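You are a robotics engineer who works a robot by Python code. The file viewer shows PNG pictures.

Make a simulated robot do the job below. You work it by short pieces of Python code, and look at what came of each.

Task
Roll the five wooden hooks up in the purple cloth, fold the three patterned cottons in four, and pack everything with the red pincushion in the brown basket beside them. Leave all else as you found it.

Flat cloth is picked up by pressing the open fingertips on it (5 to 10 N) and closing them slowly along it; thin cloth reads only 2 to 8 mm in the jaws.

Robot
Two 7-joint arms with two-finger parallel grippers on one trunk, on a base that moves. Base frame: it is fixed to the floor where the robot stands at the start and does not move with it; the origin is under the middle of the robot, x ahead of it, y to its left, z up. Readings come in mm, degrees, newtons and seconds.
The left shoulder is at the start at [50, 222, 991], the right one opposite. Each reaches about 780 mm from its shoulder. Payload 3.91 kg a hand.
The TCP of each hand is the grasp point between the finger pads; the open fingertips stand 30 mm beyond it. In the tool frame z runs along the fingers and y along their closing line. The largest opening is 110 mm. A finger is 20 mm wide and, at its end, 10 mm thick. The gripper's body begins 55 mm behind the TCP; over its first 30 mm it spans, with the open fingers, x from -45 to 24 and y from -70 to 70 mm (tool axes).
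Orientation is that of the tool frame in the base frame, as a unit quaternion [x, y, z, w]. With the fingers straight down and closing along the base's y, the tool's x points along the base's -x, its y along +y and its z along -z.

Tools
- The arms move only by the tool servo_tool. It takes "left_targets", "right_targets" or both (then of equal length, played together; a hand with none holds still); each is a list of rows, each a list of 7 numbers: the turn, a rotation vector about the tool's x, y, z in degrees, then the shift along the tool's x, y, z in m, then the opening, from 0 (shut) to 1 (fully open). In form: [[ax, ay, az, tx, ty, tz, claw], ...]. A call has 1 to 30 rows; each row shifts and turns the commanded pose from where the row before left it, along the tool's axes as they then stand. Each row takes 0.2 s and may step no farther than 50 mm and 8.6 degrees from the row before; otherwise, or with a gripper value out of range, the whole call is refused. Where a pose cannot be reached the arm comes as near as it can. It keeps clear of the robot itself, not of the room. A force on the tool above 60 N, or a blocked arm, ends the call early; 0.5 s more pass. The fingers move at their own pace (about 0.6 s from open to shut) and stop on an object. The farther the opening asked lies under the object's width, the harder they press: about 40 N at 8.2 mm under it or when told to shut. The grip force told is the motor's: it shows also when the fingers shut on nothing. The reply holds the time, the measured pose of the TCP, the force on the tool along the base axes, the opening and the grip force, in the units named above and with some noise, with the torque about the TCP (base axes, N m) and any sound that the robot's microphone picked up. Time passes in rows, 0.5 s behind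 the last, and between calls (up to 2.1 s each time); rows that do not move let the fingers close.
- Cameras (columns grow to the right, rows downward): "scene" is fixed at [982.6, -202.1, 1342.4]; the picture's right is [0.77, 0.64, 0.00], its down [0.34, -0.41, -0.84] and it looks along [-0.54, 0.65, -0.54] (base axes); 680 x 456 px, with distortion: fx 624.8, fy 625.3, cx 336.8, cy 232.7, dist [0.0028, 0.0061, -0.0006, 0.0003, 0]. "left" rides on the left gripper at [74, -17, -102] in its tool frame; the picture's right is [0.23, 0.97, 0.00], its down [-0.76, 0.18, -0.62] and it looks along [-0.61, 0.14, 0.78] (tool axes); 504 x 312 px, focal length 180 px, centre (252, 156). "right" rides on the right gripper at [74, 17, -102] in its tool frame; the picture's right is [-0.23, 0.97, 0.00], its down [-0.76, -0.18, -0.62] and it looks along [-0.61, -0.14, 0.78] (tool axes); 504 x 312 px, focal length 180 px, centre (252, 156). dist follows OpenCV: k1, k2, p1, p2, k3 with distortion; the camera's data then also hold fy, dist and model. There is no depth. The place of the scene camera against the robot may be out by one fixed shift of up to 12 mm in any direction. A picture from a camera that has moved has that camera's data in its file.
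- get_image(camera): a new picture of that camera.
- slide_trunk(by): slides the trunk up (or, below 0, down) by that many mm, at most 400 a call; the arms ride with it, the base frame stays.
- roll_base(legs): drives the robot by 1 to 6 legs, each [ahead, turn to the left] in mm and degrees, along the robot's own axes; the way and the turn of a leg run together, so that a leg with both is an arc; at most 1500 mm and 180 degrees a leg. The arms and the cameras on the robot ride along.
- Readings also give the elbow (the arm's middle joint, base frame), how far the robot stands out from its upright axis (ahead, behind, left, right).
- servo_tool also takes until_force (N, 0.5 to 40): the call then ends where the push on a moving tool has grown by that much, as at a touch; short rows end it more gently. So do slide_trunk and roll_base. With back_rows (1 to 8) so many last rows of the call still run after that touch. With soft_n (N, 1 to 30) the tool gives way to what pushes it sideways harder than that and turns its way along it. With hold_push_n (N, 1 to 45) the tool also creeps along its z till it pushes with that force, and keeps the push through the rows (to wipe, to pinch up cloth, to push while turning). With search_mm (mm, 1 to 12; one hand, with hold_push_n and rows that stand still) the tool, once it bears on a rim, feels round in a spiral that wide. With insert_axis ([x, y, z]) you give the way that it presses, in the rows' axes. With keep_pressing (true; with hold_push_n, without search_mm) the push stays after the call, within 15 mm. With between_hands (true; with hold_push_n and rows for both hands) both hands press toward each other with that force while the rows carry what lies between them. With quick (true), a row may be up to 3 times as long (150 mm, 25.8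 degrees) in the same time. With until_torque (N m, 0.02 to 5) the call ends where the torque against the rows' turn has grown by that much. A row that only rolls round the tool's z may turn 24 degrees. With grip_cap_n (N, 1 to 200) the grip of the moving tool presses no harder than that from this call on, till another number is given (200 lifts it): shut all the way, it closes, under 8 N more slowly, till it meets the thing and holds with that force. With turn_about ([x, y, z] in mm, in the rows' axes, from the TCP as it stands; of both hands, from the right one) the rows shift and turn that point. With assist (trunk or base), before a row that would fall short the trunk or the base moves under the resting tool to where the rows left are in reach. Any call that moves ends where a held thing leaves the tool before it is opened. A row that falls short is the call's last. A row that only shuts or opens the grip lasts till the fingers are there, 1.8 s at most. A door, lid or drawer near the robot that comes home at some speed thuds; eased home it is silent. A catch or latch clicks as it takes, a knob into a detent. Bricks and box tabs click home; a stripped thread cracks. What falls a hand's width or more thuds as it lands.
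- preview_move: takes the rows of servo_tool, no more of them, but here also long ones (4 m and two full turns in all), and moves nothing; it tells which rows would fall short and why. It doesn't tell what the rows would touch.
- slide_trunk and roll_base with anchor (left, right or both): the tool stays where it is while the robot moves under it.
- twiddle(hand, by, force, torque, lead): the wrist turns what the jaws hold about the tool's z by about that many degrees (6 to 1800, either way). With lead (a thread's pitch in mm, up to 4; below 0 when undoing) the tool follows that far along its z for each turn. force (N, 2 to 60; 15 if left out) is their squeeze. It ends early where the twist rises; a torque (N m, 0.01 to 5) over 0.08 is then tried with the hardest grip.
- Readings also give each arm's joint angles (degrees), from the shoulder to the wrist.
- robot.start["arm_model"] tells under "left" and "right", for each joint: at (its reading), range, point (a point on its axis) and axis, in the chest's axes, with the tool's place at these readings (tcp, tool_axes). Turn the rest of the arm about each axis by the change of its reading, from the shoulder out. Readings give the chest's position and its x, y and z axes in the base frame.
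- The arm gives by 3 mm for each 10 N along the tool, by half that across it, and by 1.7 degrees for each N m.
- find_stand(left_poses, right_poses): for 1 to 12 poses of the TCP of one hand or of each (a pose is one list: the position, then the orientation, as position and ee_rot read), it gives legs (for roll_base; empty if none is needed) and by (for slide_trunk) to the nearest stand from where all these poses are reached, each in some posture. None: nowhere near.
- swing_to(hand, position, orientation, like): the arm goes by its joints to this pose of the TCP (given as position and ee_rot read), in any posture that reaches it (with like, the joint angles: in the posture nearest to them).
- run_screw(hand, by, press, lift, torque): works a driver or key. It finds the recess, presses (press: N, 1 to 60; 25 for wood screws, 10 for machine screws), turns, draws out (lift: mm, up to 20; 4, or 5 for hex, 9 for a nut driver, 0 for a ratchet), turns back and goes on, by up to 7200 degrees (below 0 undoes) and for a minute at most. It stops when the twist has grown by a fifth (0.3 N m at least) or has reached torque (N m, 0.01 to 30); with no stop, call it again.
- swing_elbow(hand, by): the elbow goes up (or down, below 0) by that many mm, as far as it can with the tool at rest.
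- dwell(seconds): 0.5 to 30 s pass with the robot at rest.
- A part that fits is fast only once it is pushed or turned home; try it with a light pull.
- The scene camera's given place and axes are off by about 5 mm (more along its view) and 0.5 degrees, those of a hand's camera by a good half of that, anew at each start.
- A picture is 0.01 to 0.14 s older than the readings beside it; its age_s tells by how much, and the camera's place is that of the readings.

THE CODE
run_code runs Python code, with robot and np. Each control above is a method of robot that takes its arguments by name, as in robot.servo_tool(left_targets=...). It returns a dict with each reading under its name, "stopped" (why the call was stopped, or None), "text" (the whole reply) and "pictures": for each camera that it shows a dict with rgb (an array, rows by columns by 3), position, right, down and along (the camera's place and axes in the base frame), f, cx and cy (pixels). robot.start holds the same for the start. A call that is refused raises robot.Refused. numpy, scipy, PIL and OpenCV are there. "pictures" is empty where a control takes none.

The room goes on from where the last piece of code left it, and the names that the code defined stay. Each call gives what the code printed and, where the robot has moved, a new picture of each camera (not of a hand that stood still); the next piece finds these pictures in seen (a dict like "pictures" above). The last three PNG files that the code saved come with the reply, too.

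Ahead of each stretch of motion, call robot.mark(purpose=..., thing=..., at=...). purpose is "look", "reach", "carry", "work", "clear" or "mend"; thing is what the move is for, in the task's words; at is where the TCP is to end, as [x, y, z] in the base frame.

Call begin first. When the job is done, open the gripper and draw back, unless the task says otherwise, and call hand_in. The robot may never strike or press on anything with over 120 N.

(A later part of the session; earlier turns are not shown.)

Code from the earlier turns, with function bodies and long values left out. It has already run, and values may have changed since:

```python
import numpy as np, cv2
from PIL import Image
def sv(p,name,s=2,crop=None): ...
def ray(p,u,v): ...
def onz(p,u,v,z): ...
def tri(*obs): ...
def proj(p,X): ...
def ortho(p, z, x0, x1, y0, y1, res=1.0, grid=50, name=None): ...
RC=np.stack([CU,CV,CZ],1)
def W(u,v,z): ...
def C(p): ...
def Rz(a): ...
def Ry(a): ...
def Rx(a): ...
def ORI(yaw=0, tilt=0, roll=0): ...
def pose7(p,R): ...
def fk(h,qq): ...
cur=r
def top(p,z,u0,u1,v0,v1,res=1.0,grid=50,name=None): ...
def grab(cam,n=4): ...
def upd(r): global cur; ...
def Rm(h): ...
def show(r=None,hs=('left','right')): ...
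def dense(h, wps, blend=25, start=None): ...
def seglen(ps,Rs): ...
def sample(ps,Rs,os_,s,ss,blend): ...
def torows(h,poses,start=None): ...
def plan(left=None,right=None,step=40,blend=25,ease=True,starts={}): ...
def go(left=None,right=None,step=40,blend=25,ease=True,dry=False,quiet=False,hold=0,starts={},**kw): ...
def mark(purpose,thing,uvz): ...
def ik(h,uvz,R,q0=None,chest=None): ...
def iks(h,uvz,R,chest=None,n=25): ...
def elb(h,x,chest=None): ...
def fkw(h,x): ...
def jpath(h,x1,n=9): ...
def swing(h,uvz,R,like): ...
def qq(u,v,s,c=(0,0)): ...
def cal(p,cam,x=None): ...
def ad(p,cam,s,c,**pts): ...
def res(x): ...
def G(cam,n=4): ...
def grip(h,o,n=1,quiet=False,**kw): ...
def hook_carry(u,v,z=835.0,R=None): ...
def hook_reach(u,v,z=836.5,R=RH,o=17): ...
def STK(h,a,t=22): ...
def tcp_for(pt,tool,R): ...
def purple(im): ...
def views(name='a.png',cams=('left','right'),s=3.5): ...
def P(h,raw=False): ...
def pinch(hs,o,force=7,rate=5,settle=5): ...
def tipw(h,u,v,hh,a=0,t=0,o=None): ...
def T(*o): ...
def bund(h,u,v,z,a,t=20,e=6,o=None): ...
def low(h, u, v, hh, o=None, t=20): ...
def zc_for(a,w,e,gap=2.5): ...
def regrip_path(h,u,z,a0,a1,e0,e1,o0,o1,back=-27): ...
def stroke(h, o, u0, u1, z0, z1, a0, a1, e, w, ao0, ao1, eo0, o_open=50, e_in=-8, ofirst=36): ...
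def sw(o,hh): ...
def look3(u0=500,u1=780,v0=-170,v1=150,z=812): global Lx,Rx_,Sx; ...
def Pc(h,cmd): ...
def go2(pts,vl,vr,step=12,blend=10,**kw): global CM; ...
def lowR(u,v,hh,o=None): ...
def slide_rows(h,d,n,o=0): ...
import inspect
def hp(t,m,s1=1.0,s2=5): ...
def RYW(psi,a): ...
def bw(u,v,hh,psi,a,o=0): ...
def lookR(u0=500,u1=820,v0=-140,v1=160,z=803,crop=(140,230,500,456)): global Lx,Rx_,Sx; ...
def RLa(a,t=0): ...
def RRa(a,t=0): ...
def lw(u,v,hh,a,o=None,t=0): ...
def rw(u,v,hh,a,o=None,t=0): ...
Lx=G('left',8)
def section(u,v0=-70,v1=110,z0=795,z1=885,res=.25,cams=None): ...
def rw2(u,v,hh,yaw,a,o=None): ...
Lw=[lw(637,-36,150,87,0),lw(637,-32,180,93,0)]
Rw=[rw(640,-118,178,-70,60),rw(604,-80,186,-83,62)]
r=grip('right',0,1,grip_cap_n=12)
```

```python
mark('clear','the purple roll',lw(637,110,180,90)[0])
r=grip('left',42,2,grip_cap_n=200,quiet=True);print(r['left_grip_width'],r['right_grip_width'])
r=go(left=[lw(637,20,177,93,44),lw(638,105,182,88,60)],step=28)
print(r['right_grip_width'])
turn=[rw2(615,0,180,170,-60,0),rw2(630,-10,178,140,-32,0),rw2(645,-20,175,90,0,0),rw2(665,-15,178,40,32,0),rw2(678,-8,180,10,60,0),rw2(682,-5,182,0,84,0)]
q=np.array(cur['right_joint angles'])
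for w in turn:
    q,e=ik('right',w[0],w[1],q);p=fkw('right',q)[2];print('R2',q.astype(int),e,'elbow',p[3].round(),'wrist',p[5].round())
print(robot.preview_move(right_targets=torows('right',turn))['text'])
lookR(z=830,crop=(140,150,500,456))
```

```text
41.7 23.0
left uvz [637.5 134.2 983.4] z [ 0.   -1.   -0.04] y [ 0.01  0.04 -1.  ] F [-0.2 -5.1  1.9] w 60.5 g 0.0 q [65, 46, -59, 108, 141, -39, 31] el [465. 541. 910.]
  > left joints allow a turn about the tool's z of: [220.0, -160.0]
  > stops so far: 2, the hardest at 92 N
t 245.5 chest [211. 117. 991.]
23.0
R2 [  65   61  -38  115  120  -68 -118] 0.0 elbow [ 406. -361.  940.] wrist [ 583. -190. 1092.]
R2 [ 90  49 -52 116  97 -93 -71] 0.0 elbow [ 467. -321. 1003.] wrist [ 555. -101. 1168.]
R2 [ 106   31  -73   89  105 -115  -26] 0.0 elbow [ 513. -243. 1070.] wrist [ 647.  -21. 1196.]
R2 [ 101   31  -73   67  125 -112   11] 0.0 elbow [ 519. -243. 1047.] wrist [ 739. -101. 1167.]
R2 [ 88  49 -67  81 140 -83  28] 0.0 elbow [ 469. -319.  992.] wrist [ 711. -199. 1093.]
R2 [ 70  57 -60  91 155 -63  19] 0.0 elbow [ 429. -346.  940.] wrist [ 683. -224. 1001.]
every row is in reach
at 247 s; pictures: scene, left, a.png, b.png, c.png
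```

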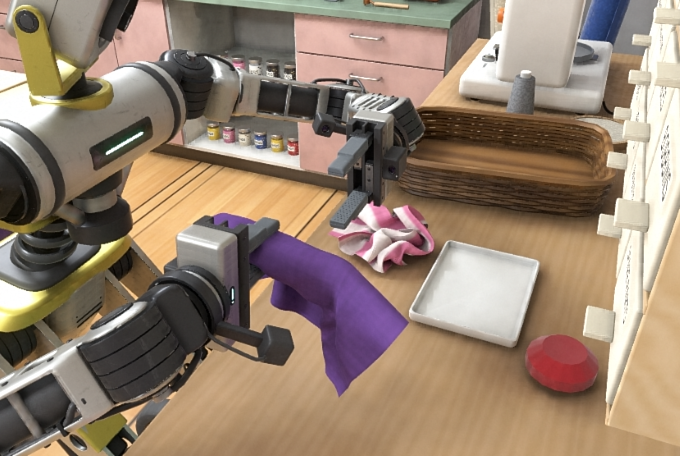

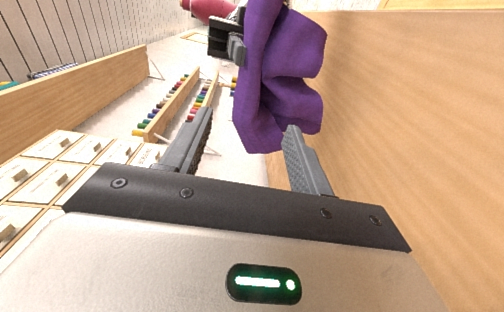

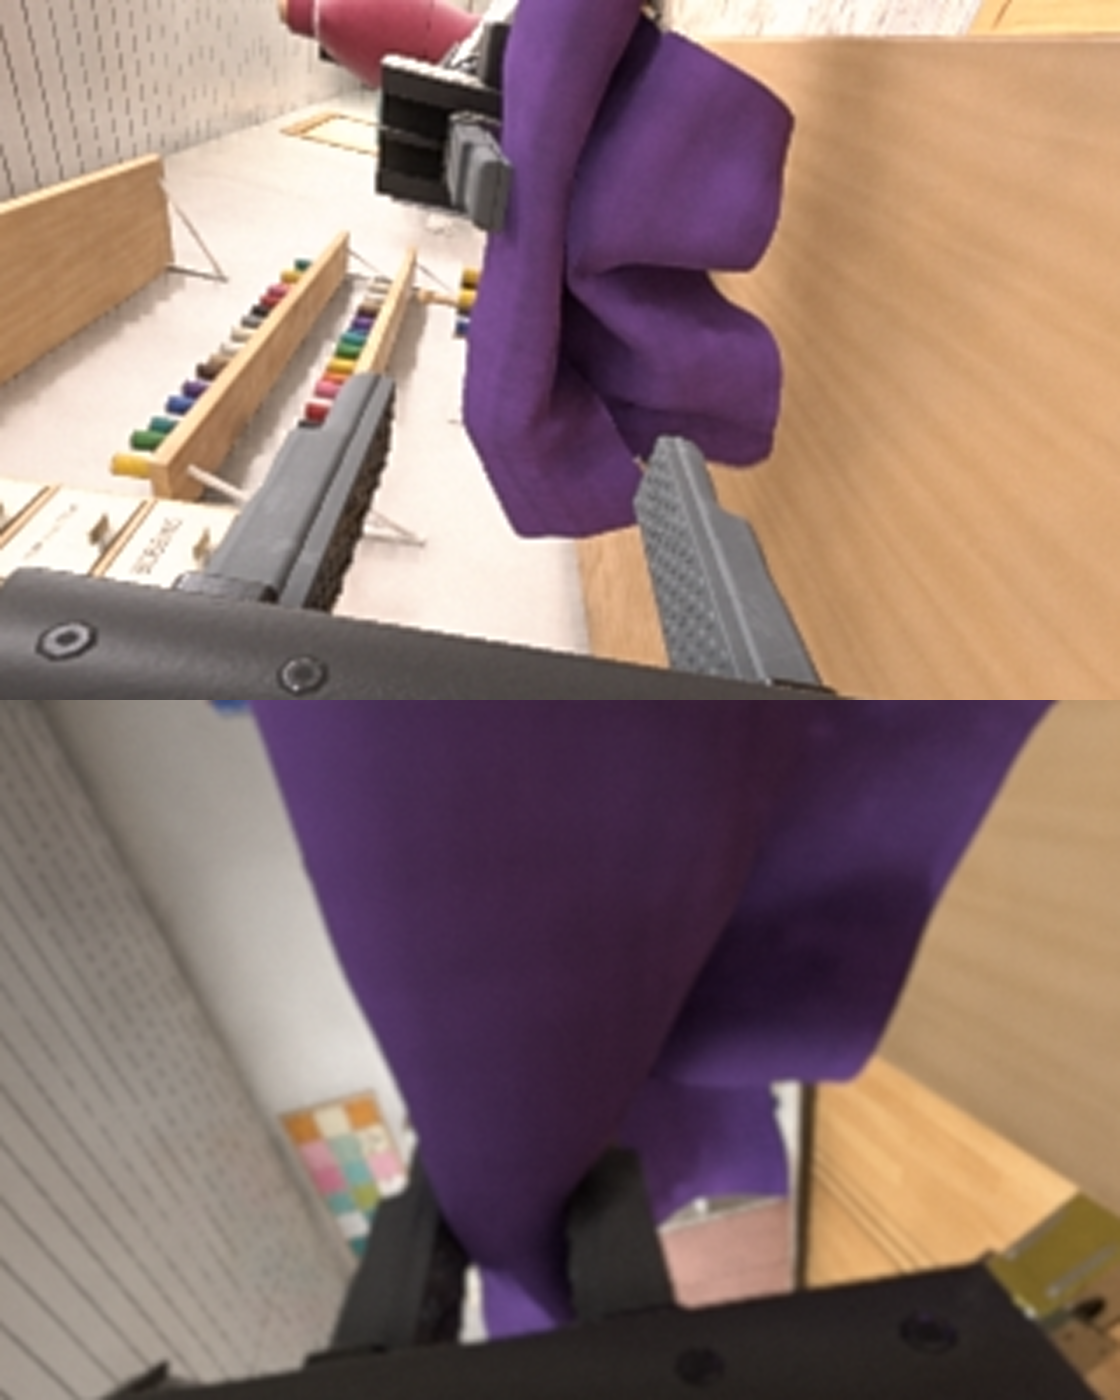

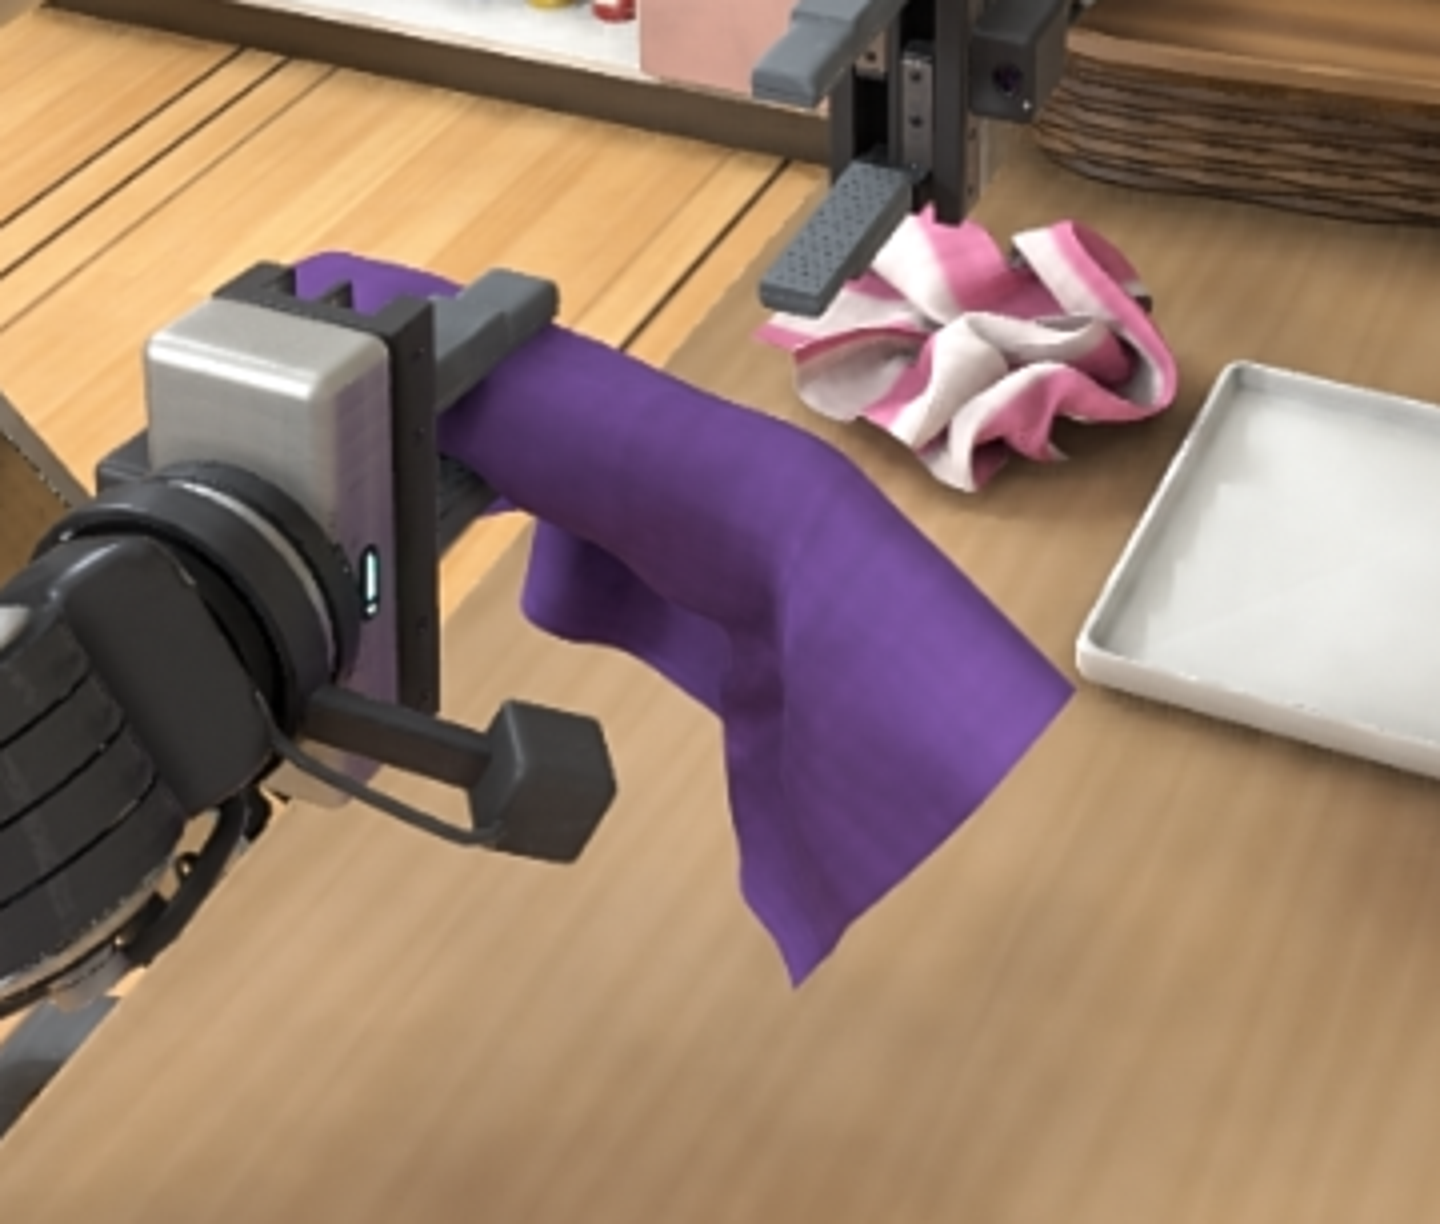

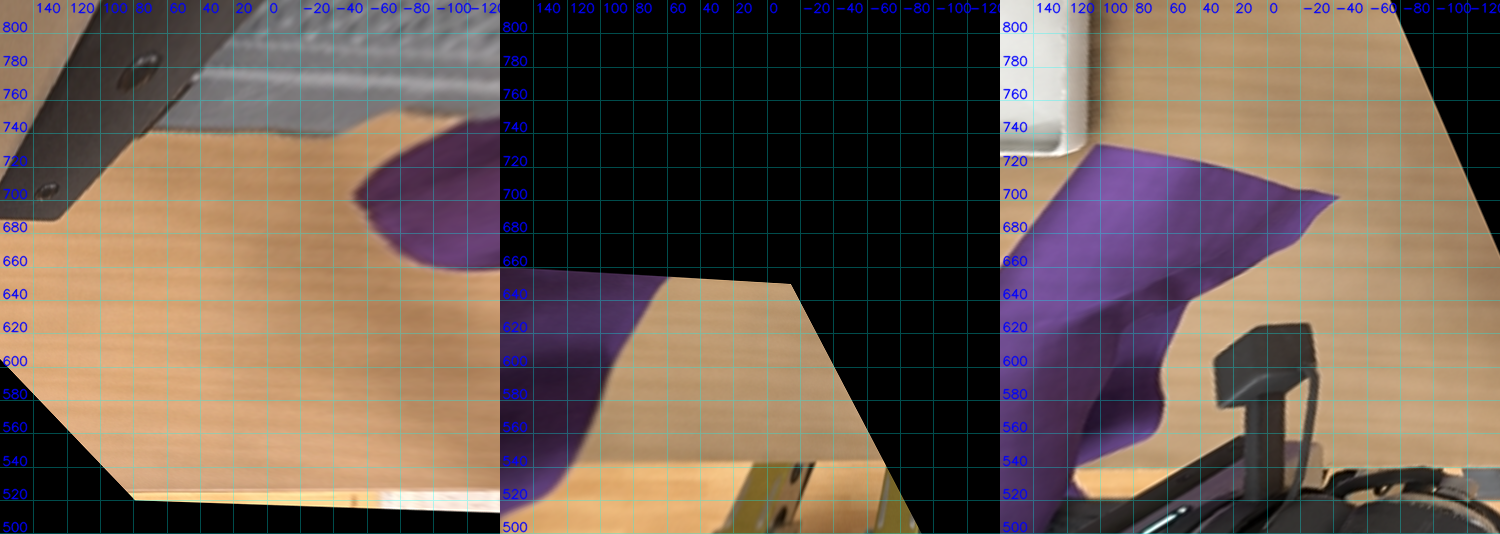

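```python
sv(Lx,'d.png',8,(230,0,340,70))
mark('work','roll the hooks up in the purple cloth',turn[-1][0])
r=go(right=turn,step=42,blend=40)
print(r['right_grip_width'])
Lx=G('left');Rx_=G('right');Sx=G('scene')
Image.fromarray(np.vstack([cv2.resize(x['rgb'][0:200,100:420],None,fx=3.5,fy=3.5,interpolation=cv2.INTER_CUBIC) for x in (Lx,Rx_)])).save('a.png')
sv(Sx,'b.png',4,(140,150,500,456))
```

```text
right uvz [682.5 -35.4 985.6] z [ 0.    0.99 -0.1 ] y [0.   0.1  0.99] F [-2.1 -0.5  0.4] w 22.7 g 7.1 q [71, 57, -61, 91, 156, -62, 18] el [ 428. -348.  944.]
  > right joints allow a turn about the tool's z of: [160.0, -210.0]
  > stops so far: 2, the hardest at 92 N
t 254.6 chest [211. 117. 992.]
22.7
at 255 s; pictures: scene, right, d.png, a.png, b.png
```

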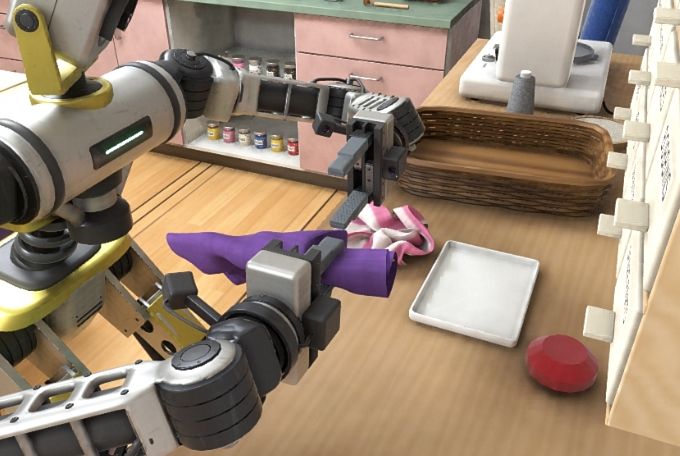

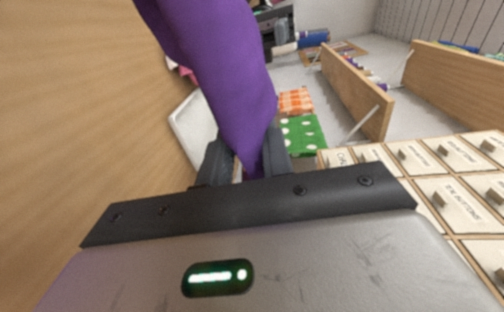

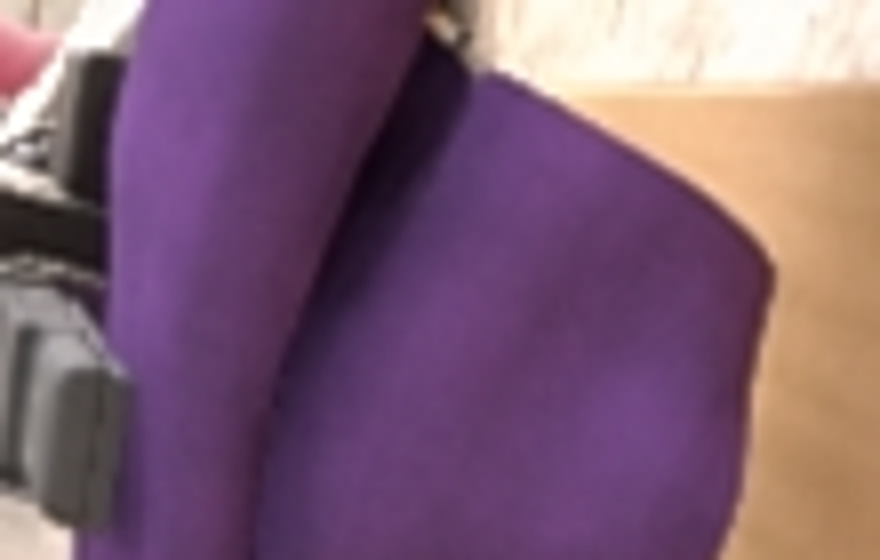

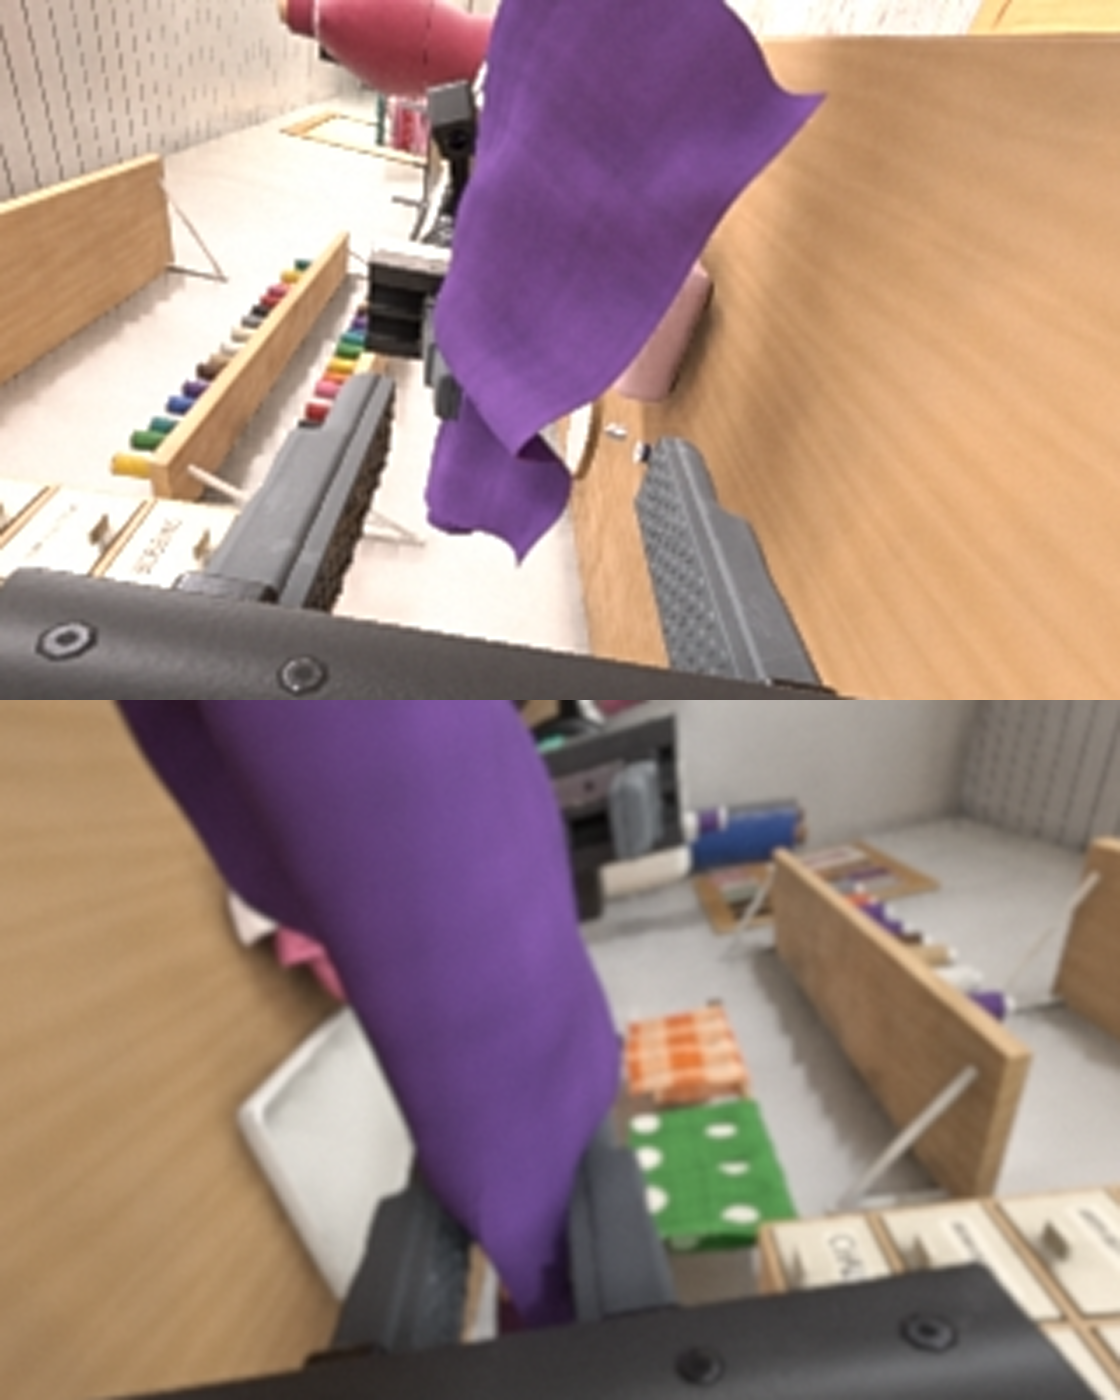

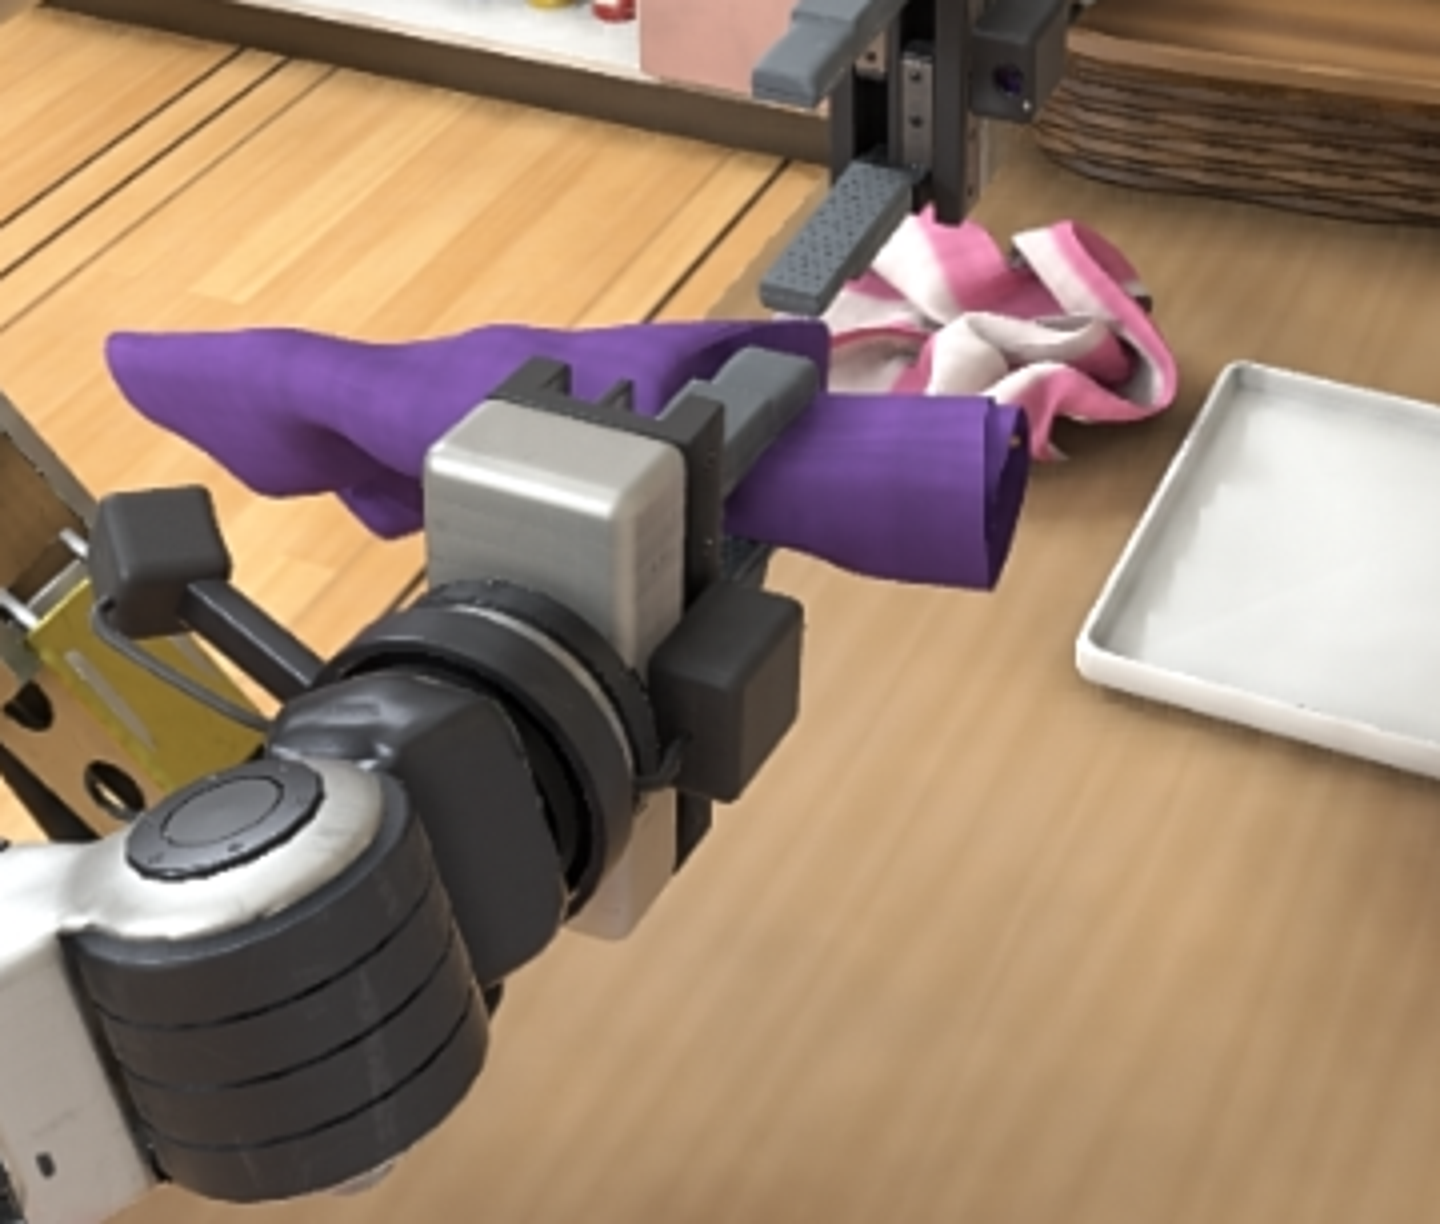

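```python
Rx_=G('right',12);RWALL=Rx_
im=cv2.resize(Rx_['rgb'][20:200,220:400],None,fx=7,fy=7,interpolation=cv2.INTER_CUBIC)
Image.fromarray(np.rot90(im,1)).save('a.png')
print(C(Rx_['position']))
for px in [(625,1025),(722,1005),(750,1098),(790,1230),(640,1240),(625,1105)]:
    x,y=qq(px[0],px[1]-700,3.5,(100,0));o,d=ray(Rx_,x,y);o=C(o);d=C(d)
    print(px,[(o+d*(uu-o[0])/d[0]).round().tolist() for uu in (950,1000,1040)])
sv(robot.start['pictures']['scene'],'b.png',2,(0,0,680,456))
```

```text
[ 608.92912337 -134.35763279 1015.5381585 ]
(625, 1025) [[950.0, 768.0, 983.0], [1000.0, 900.0, 978.0], [1040.0, 1006.0, 974.0]]
(722, 1005) [[950.0, 775.0, 1118.0], [1000.0, 908.0, 1133.0], [1040.0, 1015.0, 1145.0]]
(750, 1098) [[950.0, 498.0, 1111.0], [1000.0, 590.0, 1125.0], [1040.0, 664.0, 1137.0]]
(790, 1230) [[950.0, 274.0, 1106.0], [1000.0, 333.0, 1120.0], [1040.0, 381.0, 1130.0]]
(640, 1240) [[950.0, 282.0, 989.0], [1000.0, 343.0, 985.0], [1040.0, 392.0, 981.0]]
(625, 1105) [[950.0, 526.0, 979.0], [1000.0, 623.0, 974.0], [1040.0, 700.0, 970.0]]
at 255 s; pictures: a.png, b.png
```

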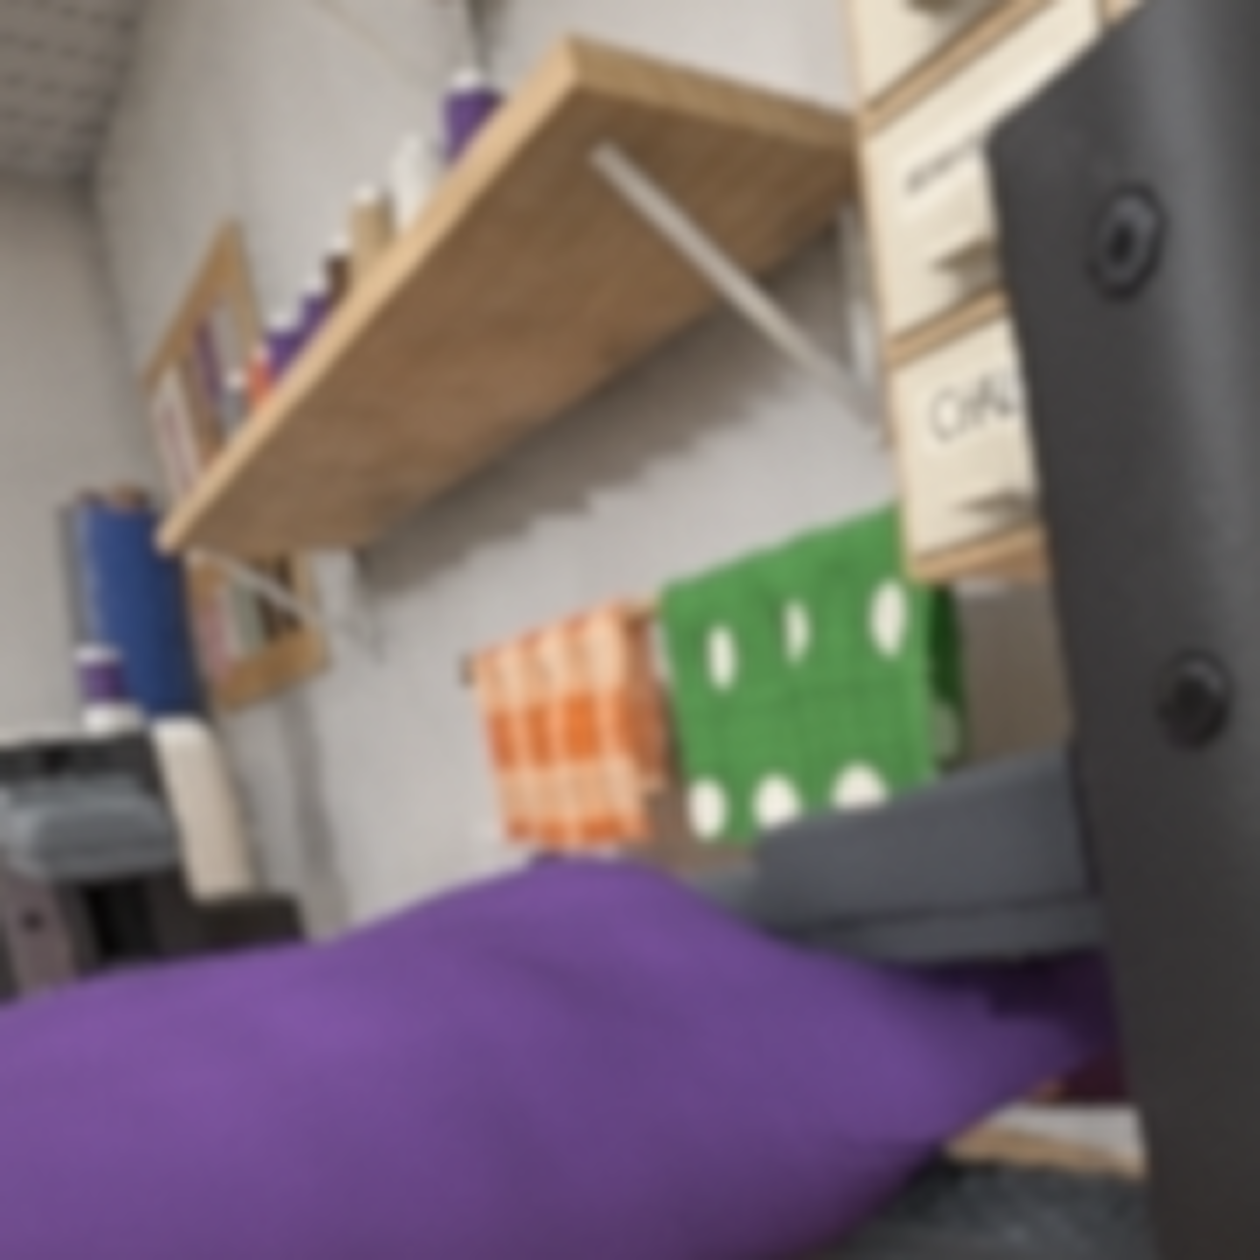

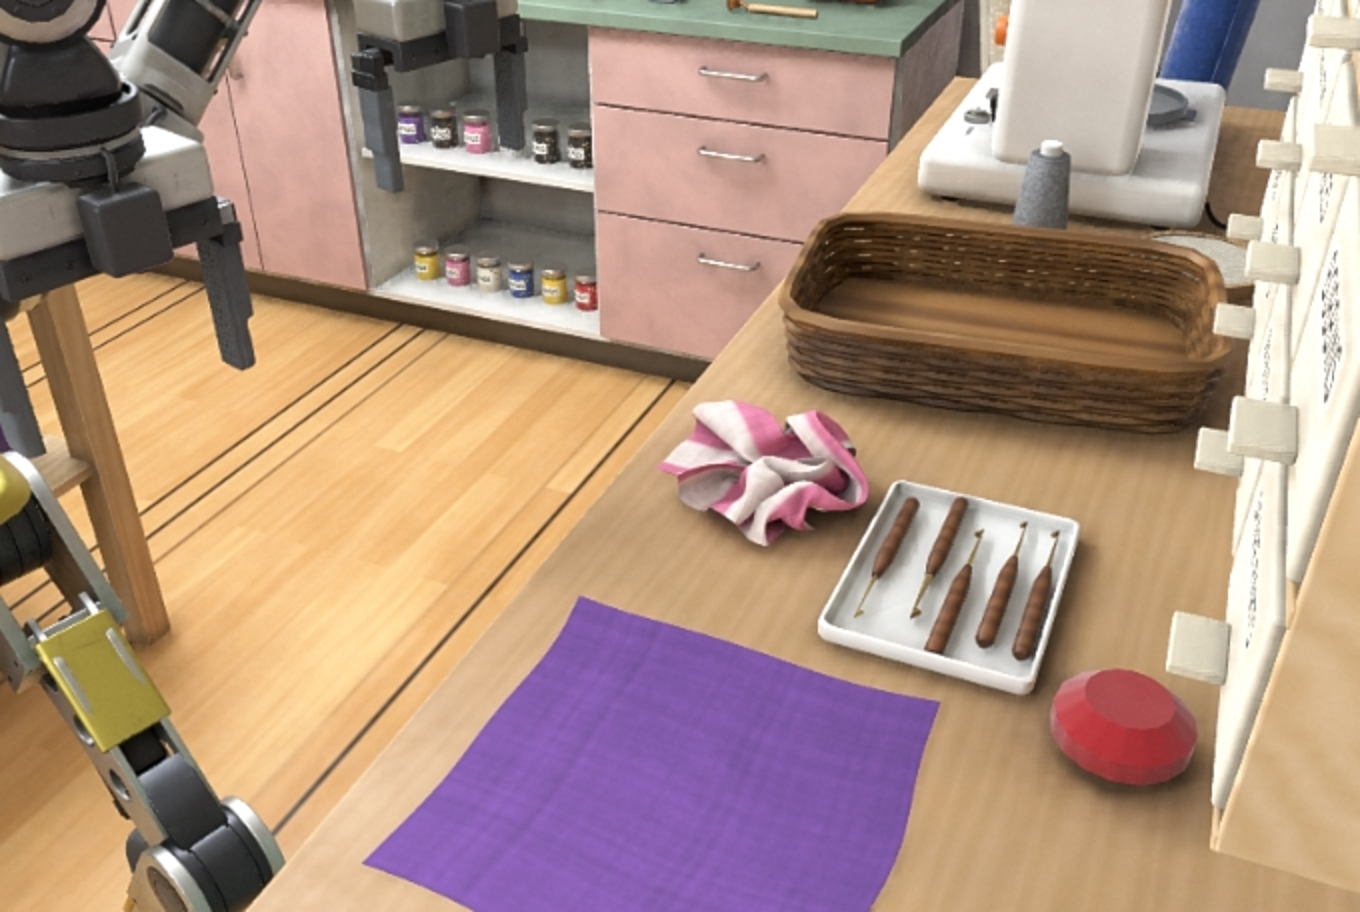

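```python
src=inspect.getsource(section).replace("for h in ('left',):","for h in ('left','right'):");exec(src)
Image.fromarray(np.hstack([section(640,-110,70,900,1030,.3),section(600,-110,70,900,1030,.3)])).save('c.png')
# side view from the left camera onto the plane v=-10
def side(p,v,u0=480,u1=800,z0=860,z1=1040,res=.4):
    us=np.arange(u0,u1,res);zs=np.arange(z1,z0,-res);U,Z=np.meshgrid(us,zs)
    X=np.stack([U.ravel(),np.full(U.size,v),Z.ravel()],-1)@RC.T
    uv,zz=proj(p,X);uv[zz<1]=-100;m=uv.reshape(*U.shape,2).astype(np.float32)
    im=cv2.remap(np.ascontiguousarray(p['rgb']).astype(np.uint8),m[...,0],m[...,1],cv2.INTER_CUBIC)
    for z in range(z0+20,z1,20): cv2.line(im,(0,int((z1-z)/res)),(8,int((z1-z)/res)),(0,255,255));cv2.putText(im,str(z),(10,int((z1-z)/res)+4),0,.4,(0,255,255),1)
    for u in range(u0+20,u1,20): cv2.putText(im,str(u),(int((u-u0)/res)-10,12),0,.4,(0,255,255),1);cv2.line(im,(int((u-u0)/res),14),(int((u-u0)/res),22),(0,255,255))
    return im
Image.fromarray(np.vstack([side(Lx,-10),side(Sx,-25)])).save('a.png')
```

```text
at 255 s; pictures: c.png, a.png
```

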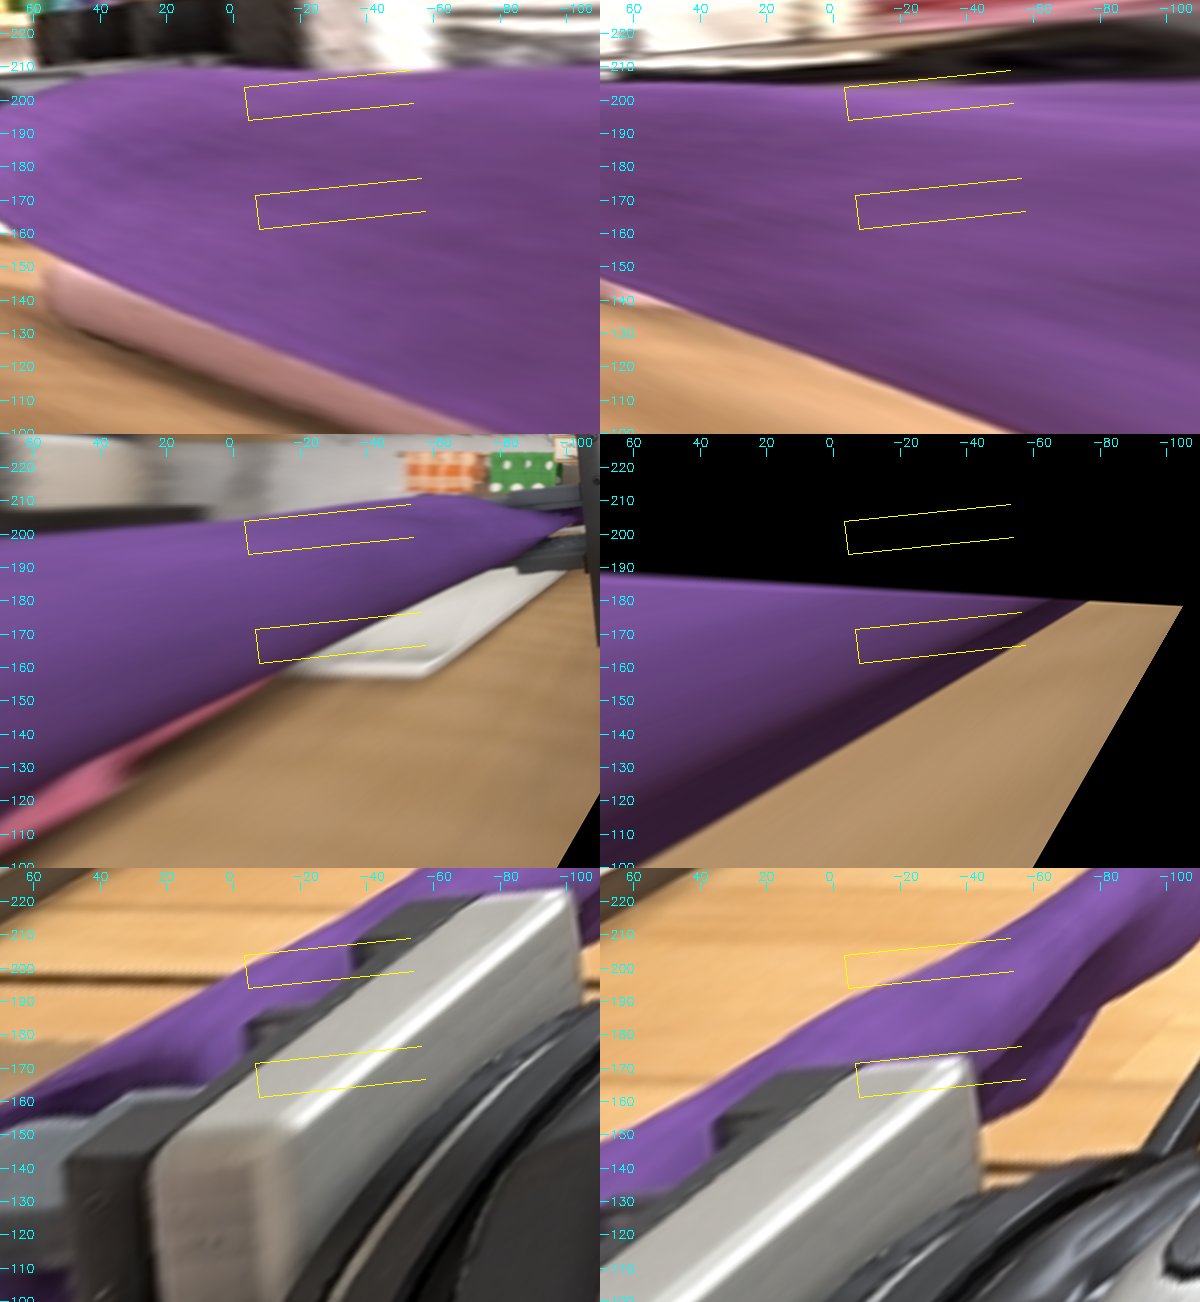

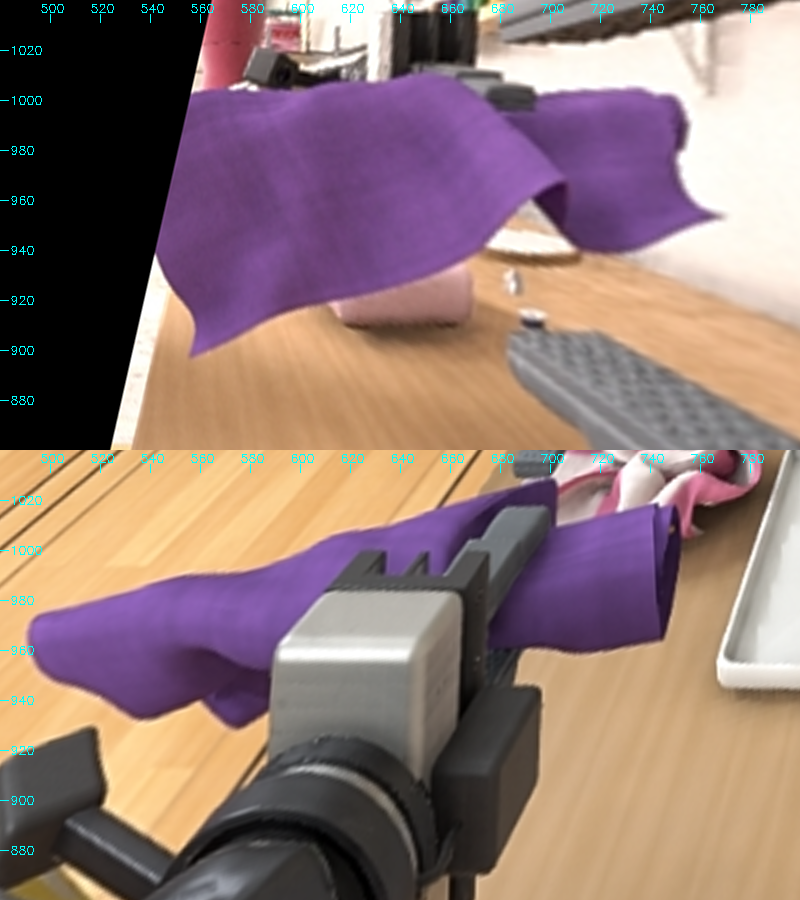

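```python
mark('work','roll the hooks up in the purple cloth',lw(643,-44,187,93)[0])
r=go(left=[lw(643,45,184,92,58),lw(643,-44,189,93,54)],step=18,until_force=8)
assert not r['stopped']
r=go(left=[lw(643,-44,186,93,44)],quiet=True)
r=grip('left',0,1,grip_cap_n=12)
show(r,('right',))
Lx=G('left');Rx_=G('right');Sx=G('scene')
Image.fromarray(np.vstack([cv2.resize(x['rgb'][0:200,100:420],None,fx=3.5,fy=3.5,interpolation=cv2.INTER_CUBIC) for x in (Lx,Rx_)])).save('a.png')
sv(Sx,'b.png',4,(140,150,500,456))
```

```text
left uvz [643.6 -13.6 987.3] z [ 0.01 -1.    0.04] y [ 0.   -0.04 -1.  ] F [ 0.5 -5.9  4. ] w 54.6 g 0.1 q [71, 22, -69, 98, 132, -23, 35] el [532. 433. 908.]
  > left joints allow a turn about the tool's z of: [220.0, -160.0]
  > stops so far: 2, the hardest at 92 N
t 261.6 chest [211. 116. 991.]
left uvz [642.3 -13.8 985.9] z [-0.   -1.    0.05] y [-0.   -0.05 -1.  ] F [ 0.9 -7.1  4. ] w 24.1 g 10.0 q [70, 22, -68, 98, 132, -23, 35] el [530. 432. 903.]
  > left joints allow a turn about the tool's z of: [220.0, -160.0]
  > stops so far: 2, the hardest at 92 N
t 264.5 chest [211. 117. 991.]
right uvz [682.5 -35.3 985.6] z [ 0.    0.99 -0.1 ] y [0.   0.1  0.99] F [-1.9 -0.4 -0.1] w 22.4 g 10.9 q [71, 57, -61, 91, 156, -63, 18] el [ 428. -348.  944.]
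  > left joints allow a turn about the tool's z of: [220.0, -160.0]
  > stops so far: 2, the hardest at 92 N
t 264.5 chest [211. 117. 991.]
at 266 s; pictures: scene, left, a.png, b.png
```

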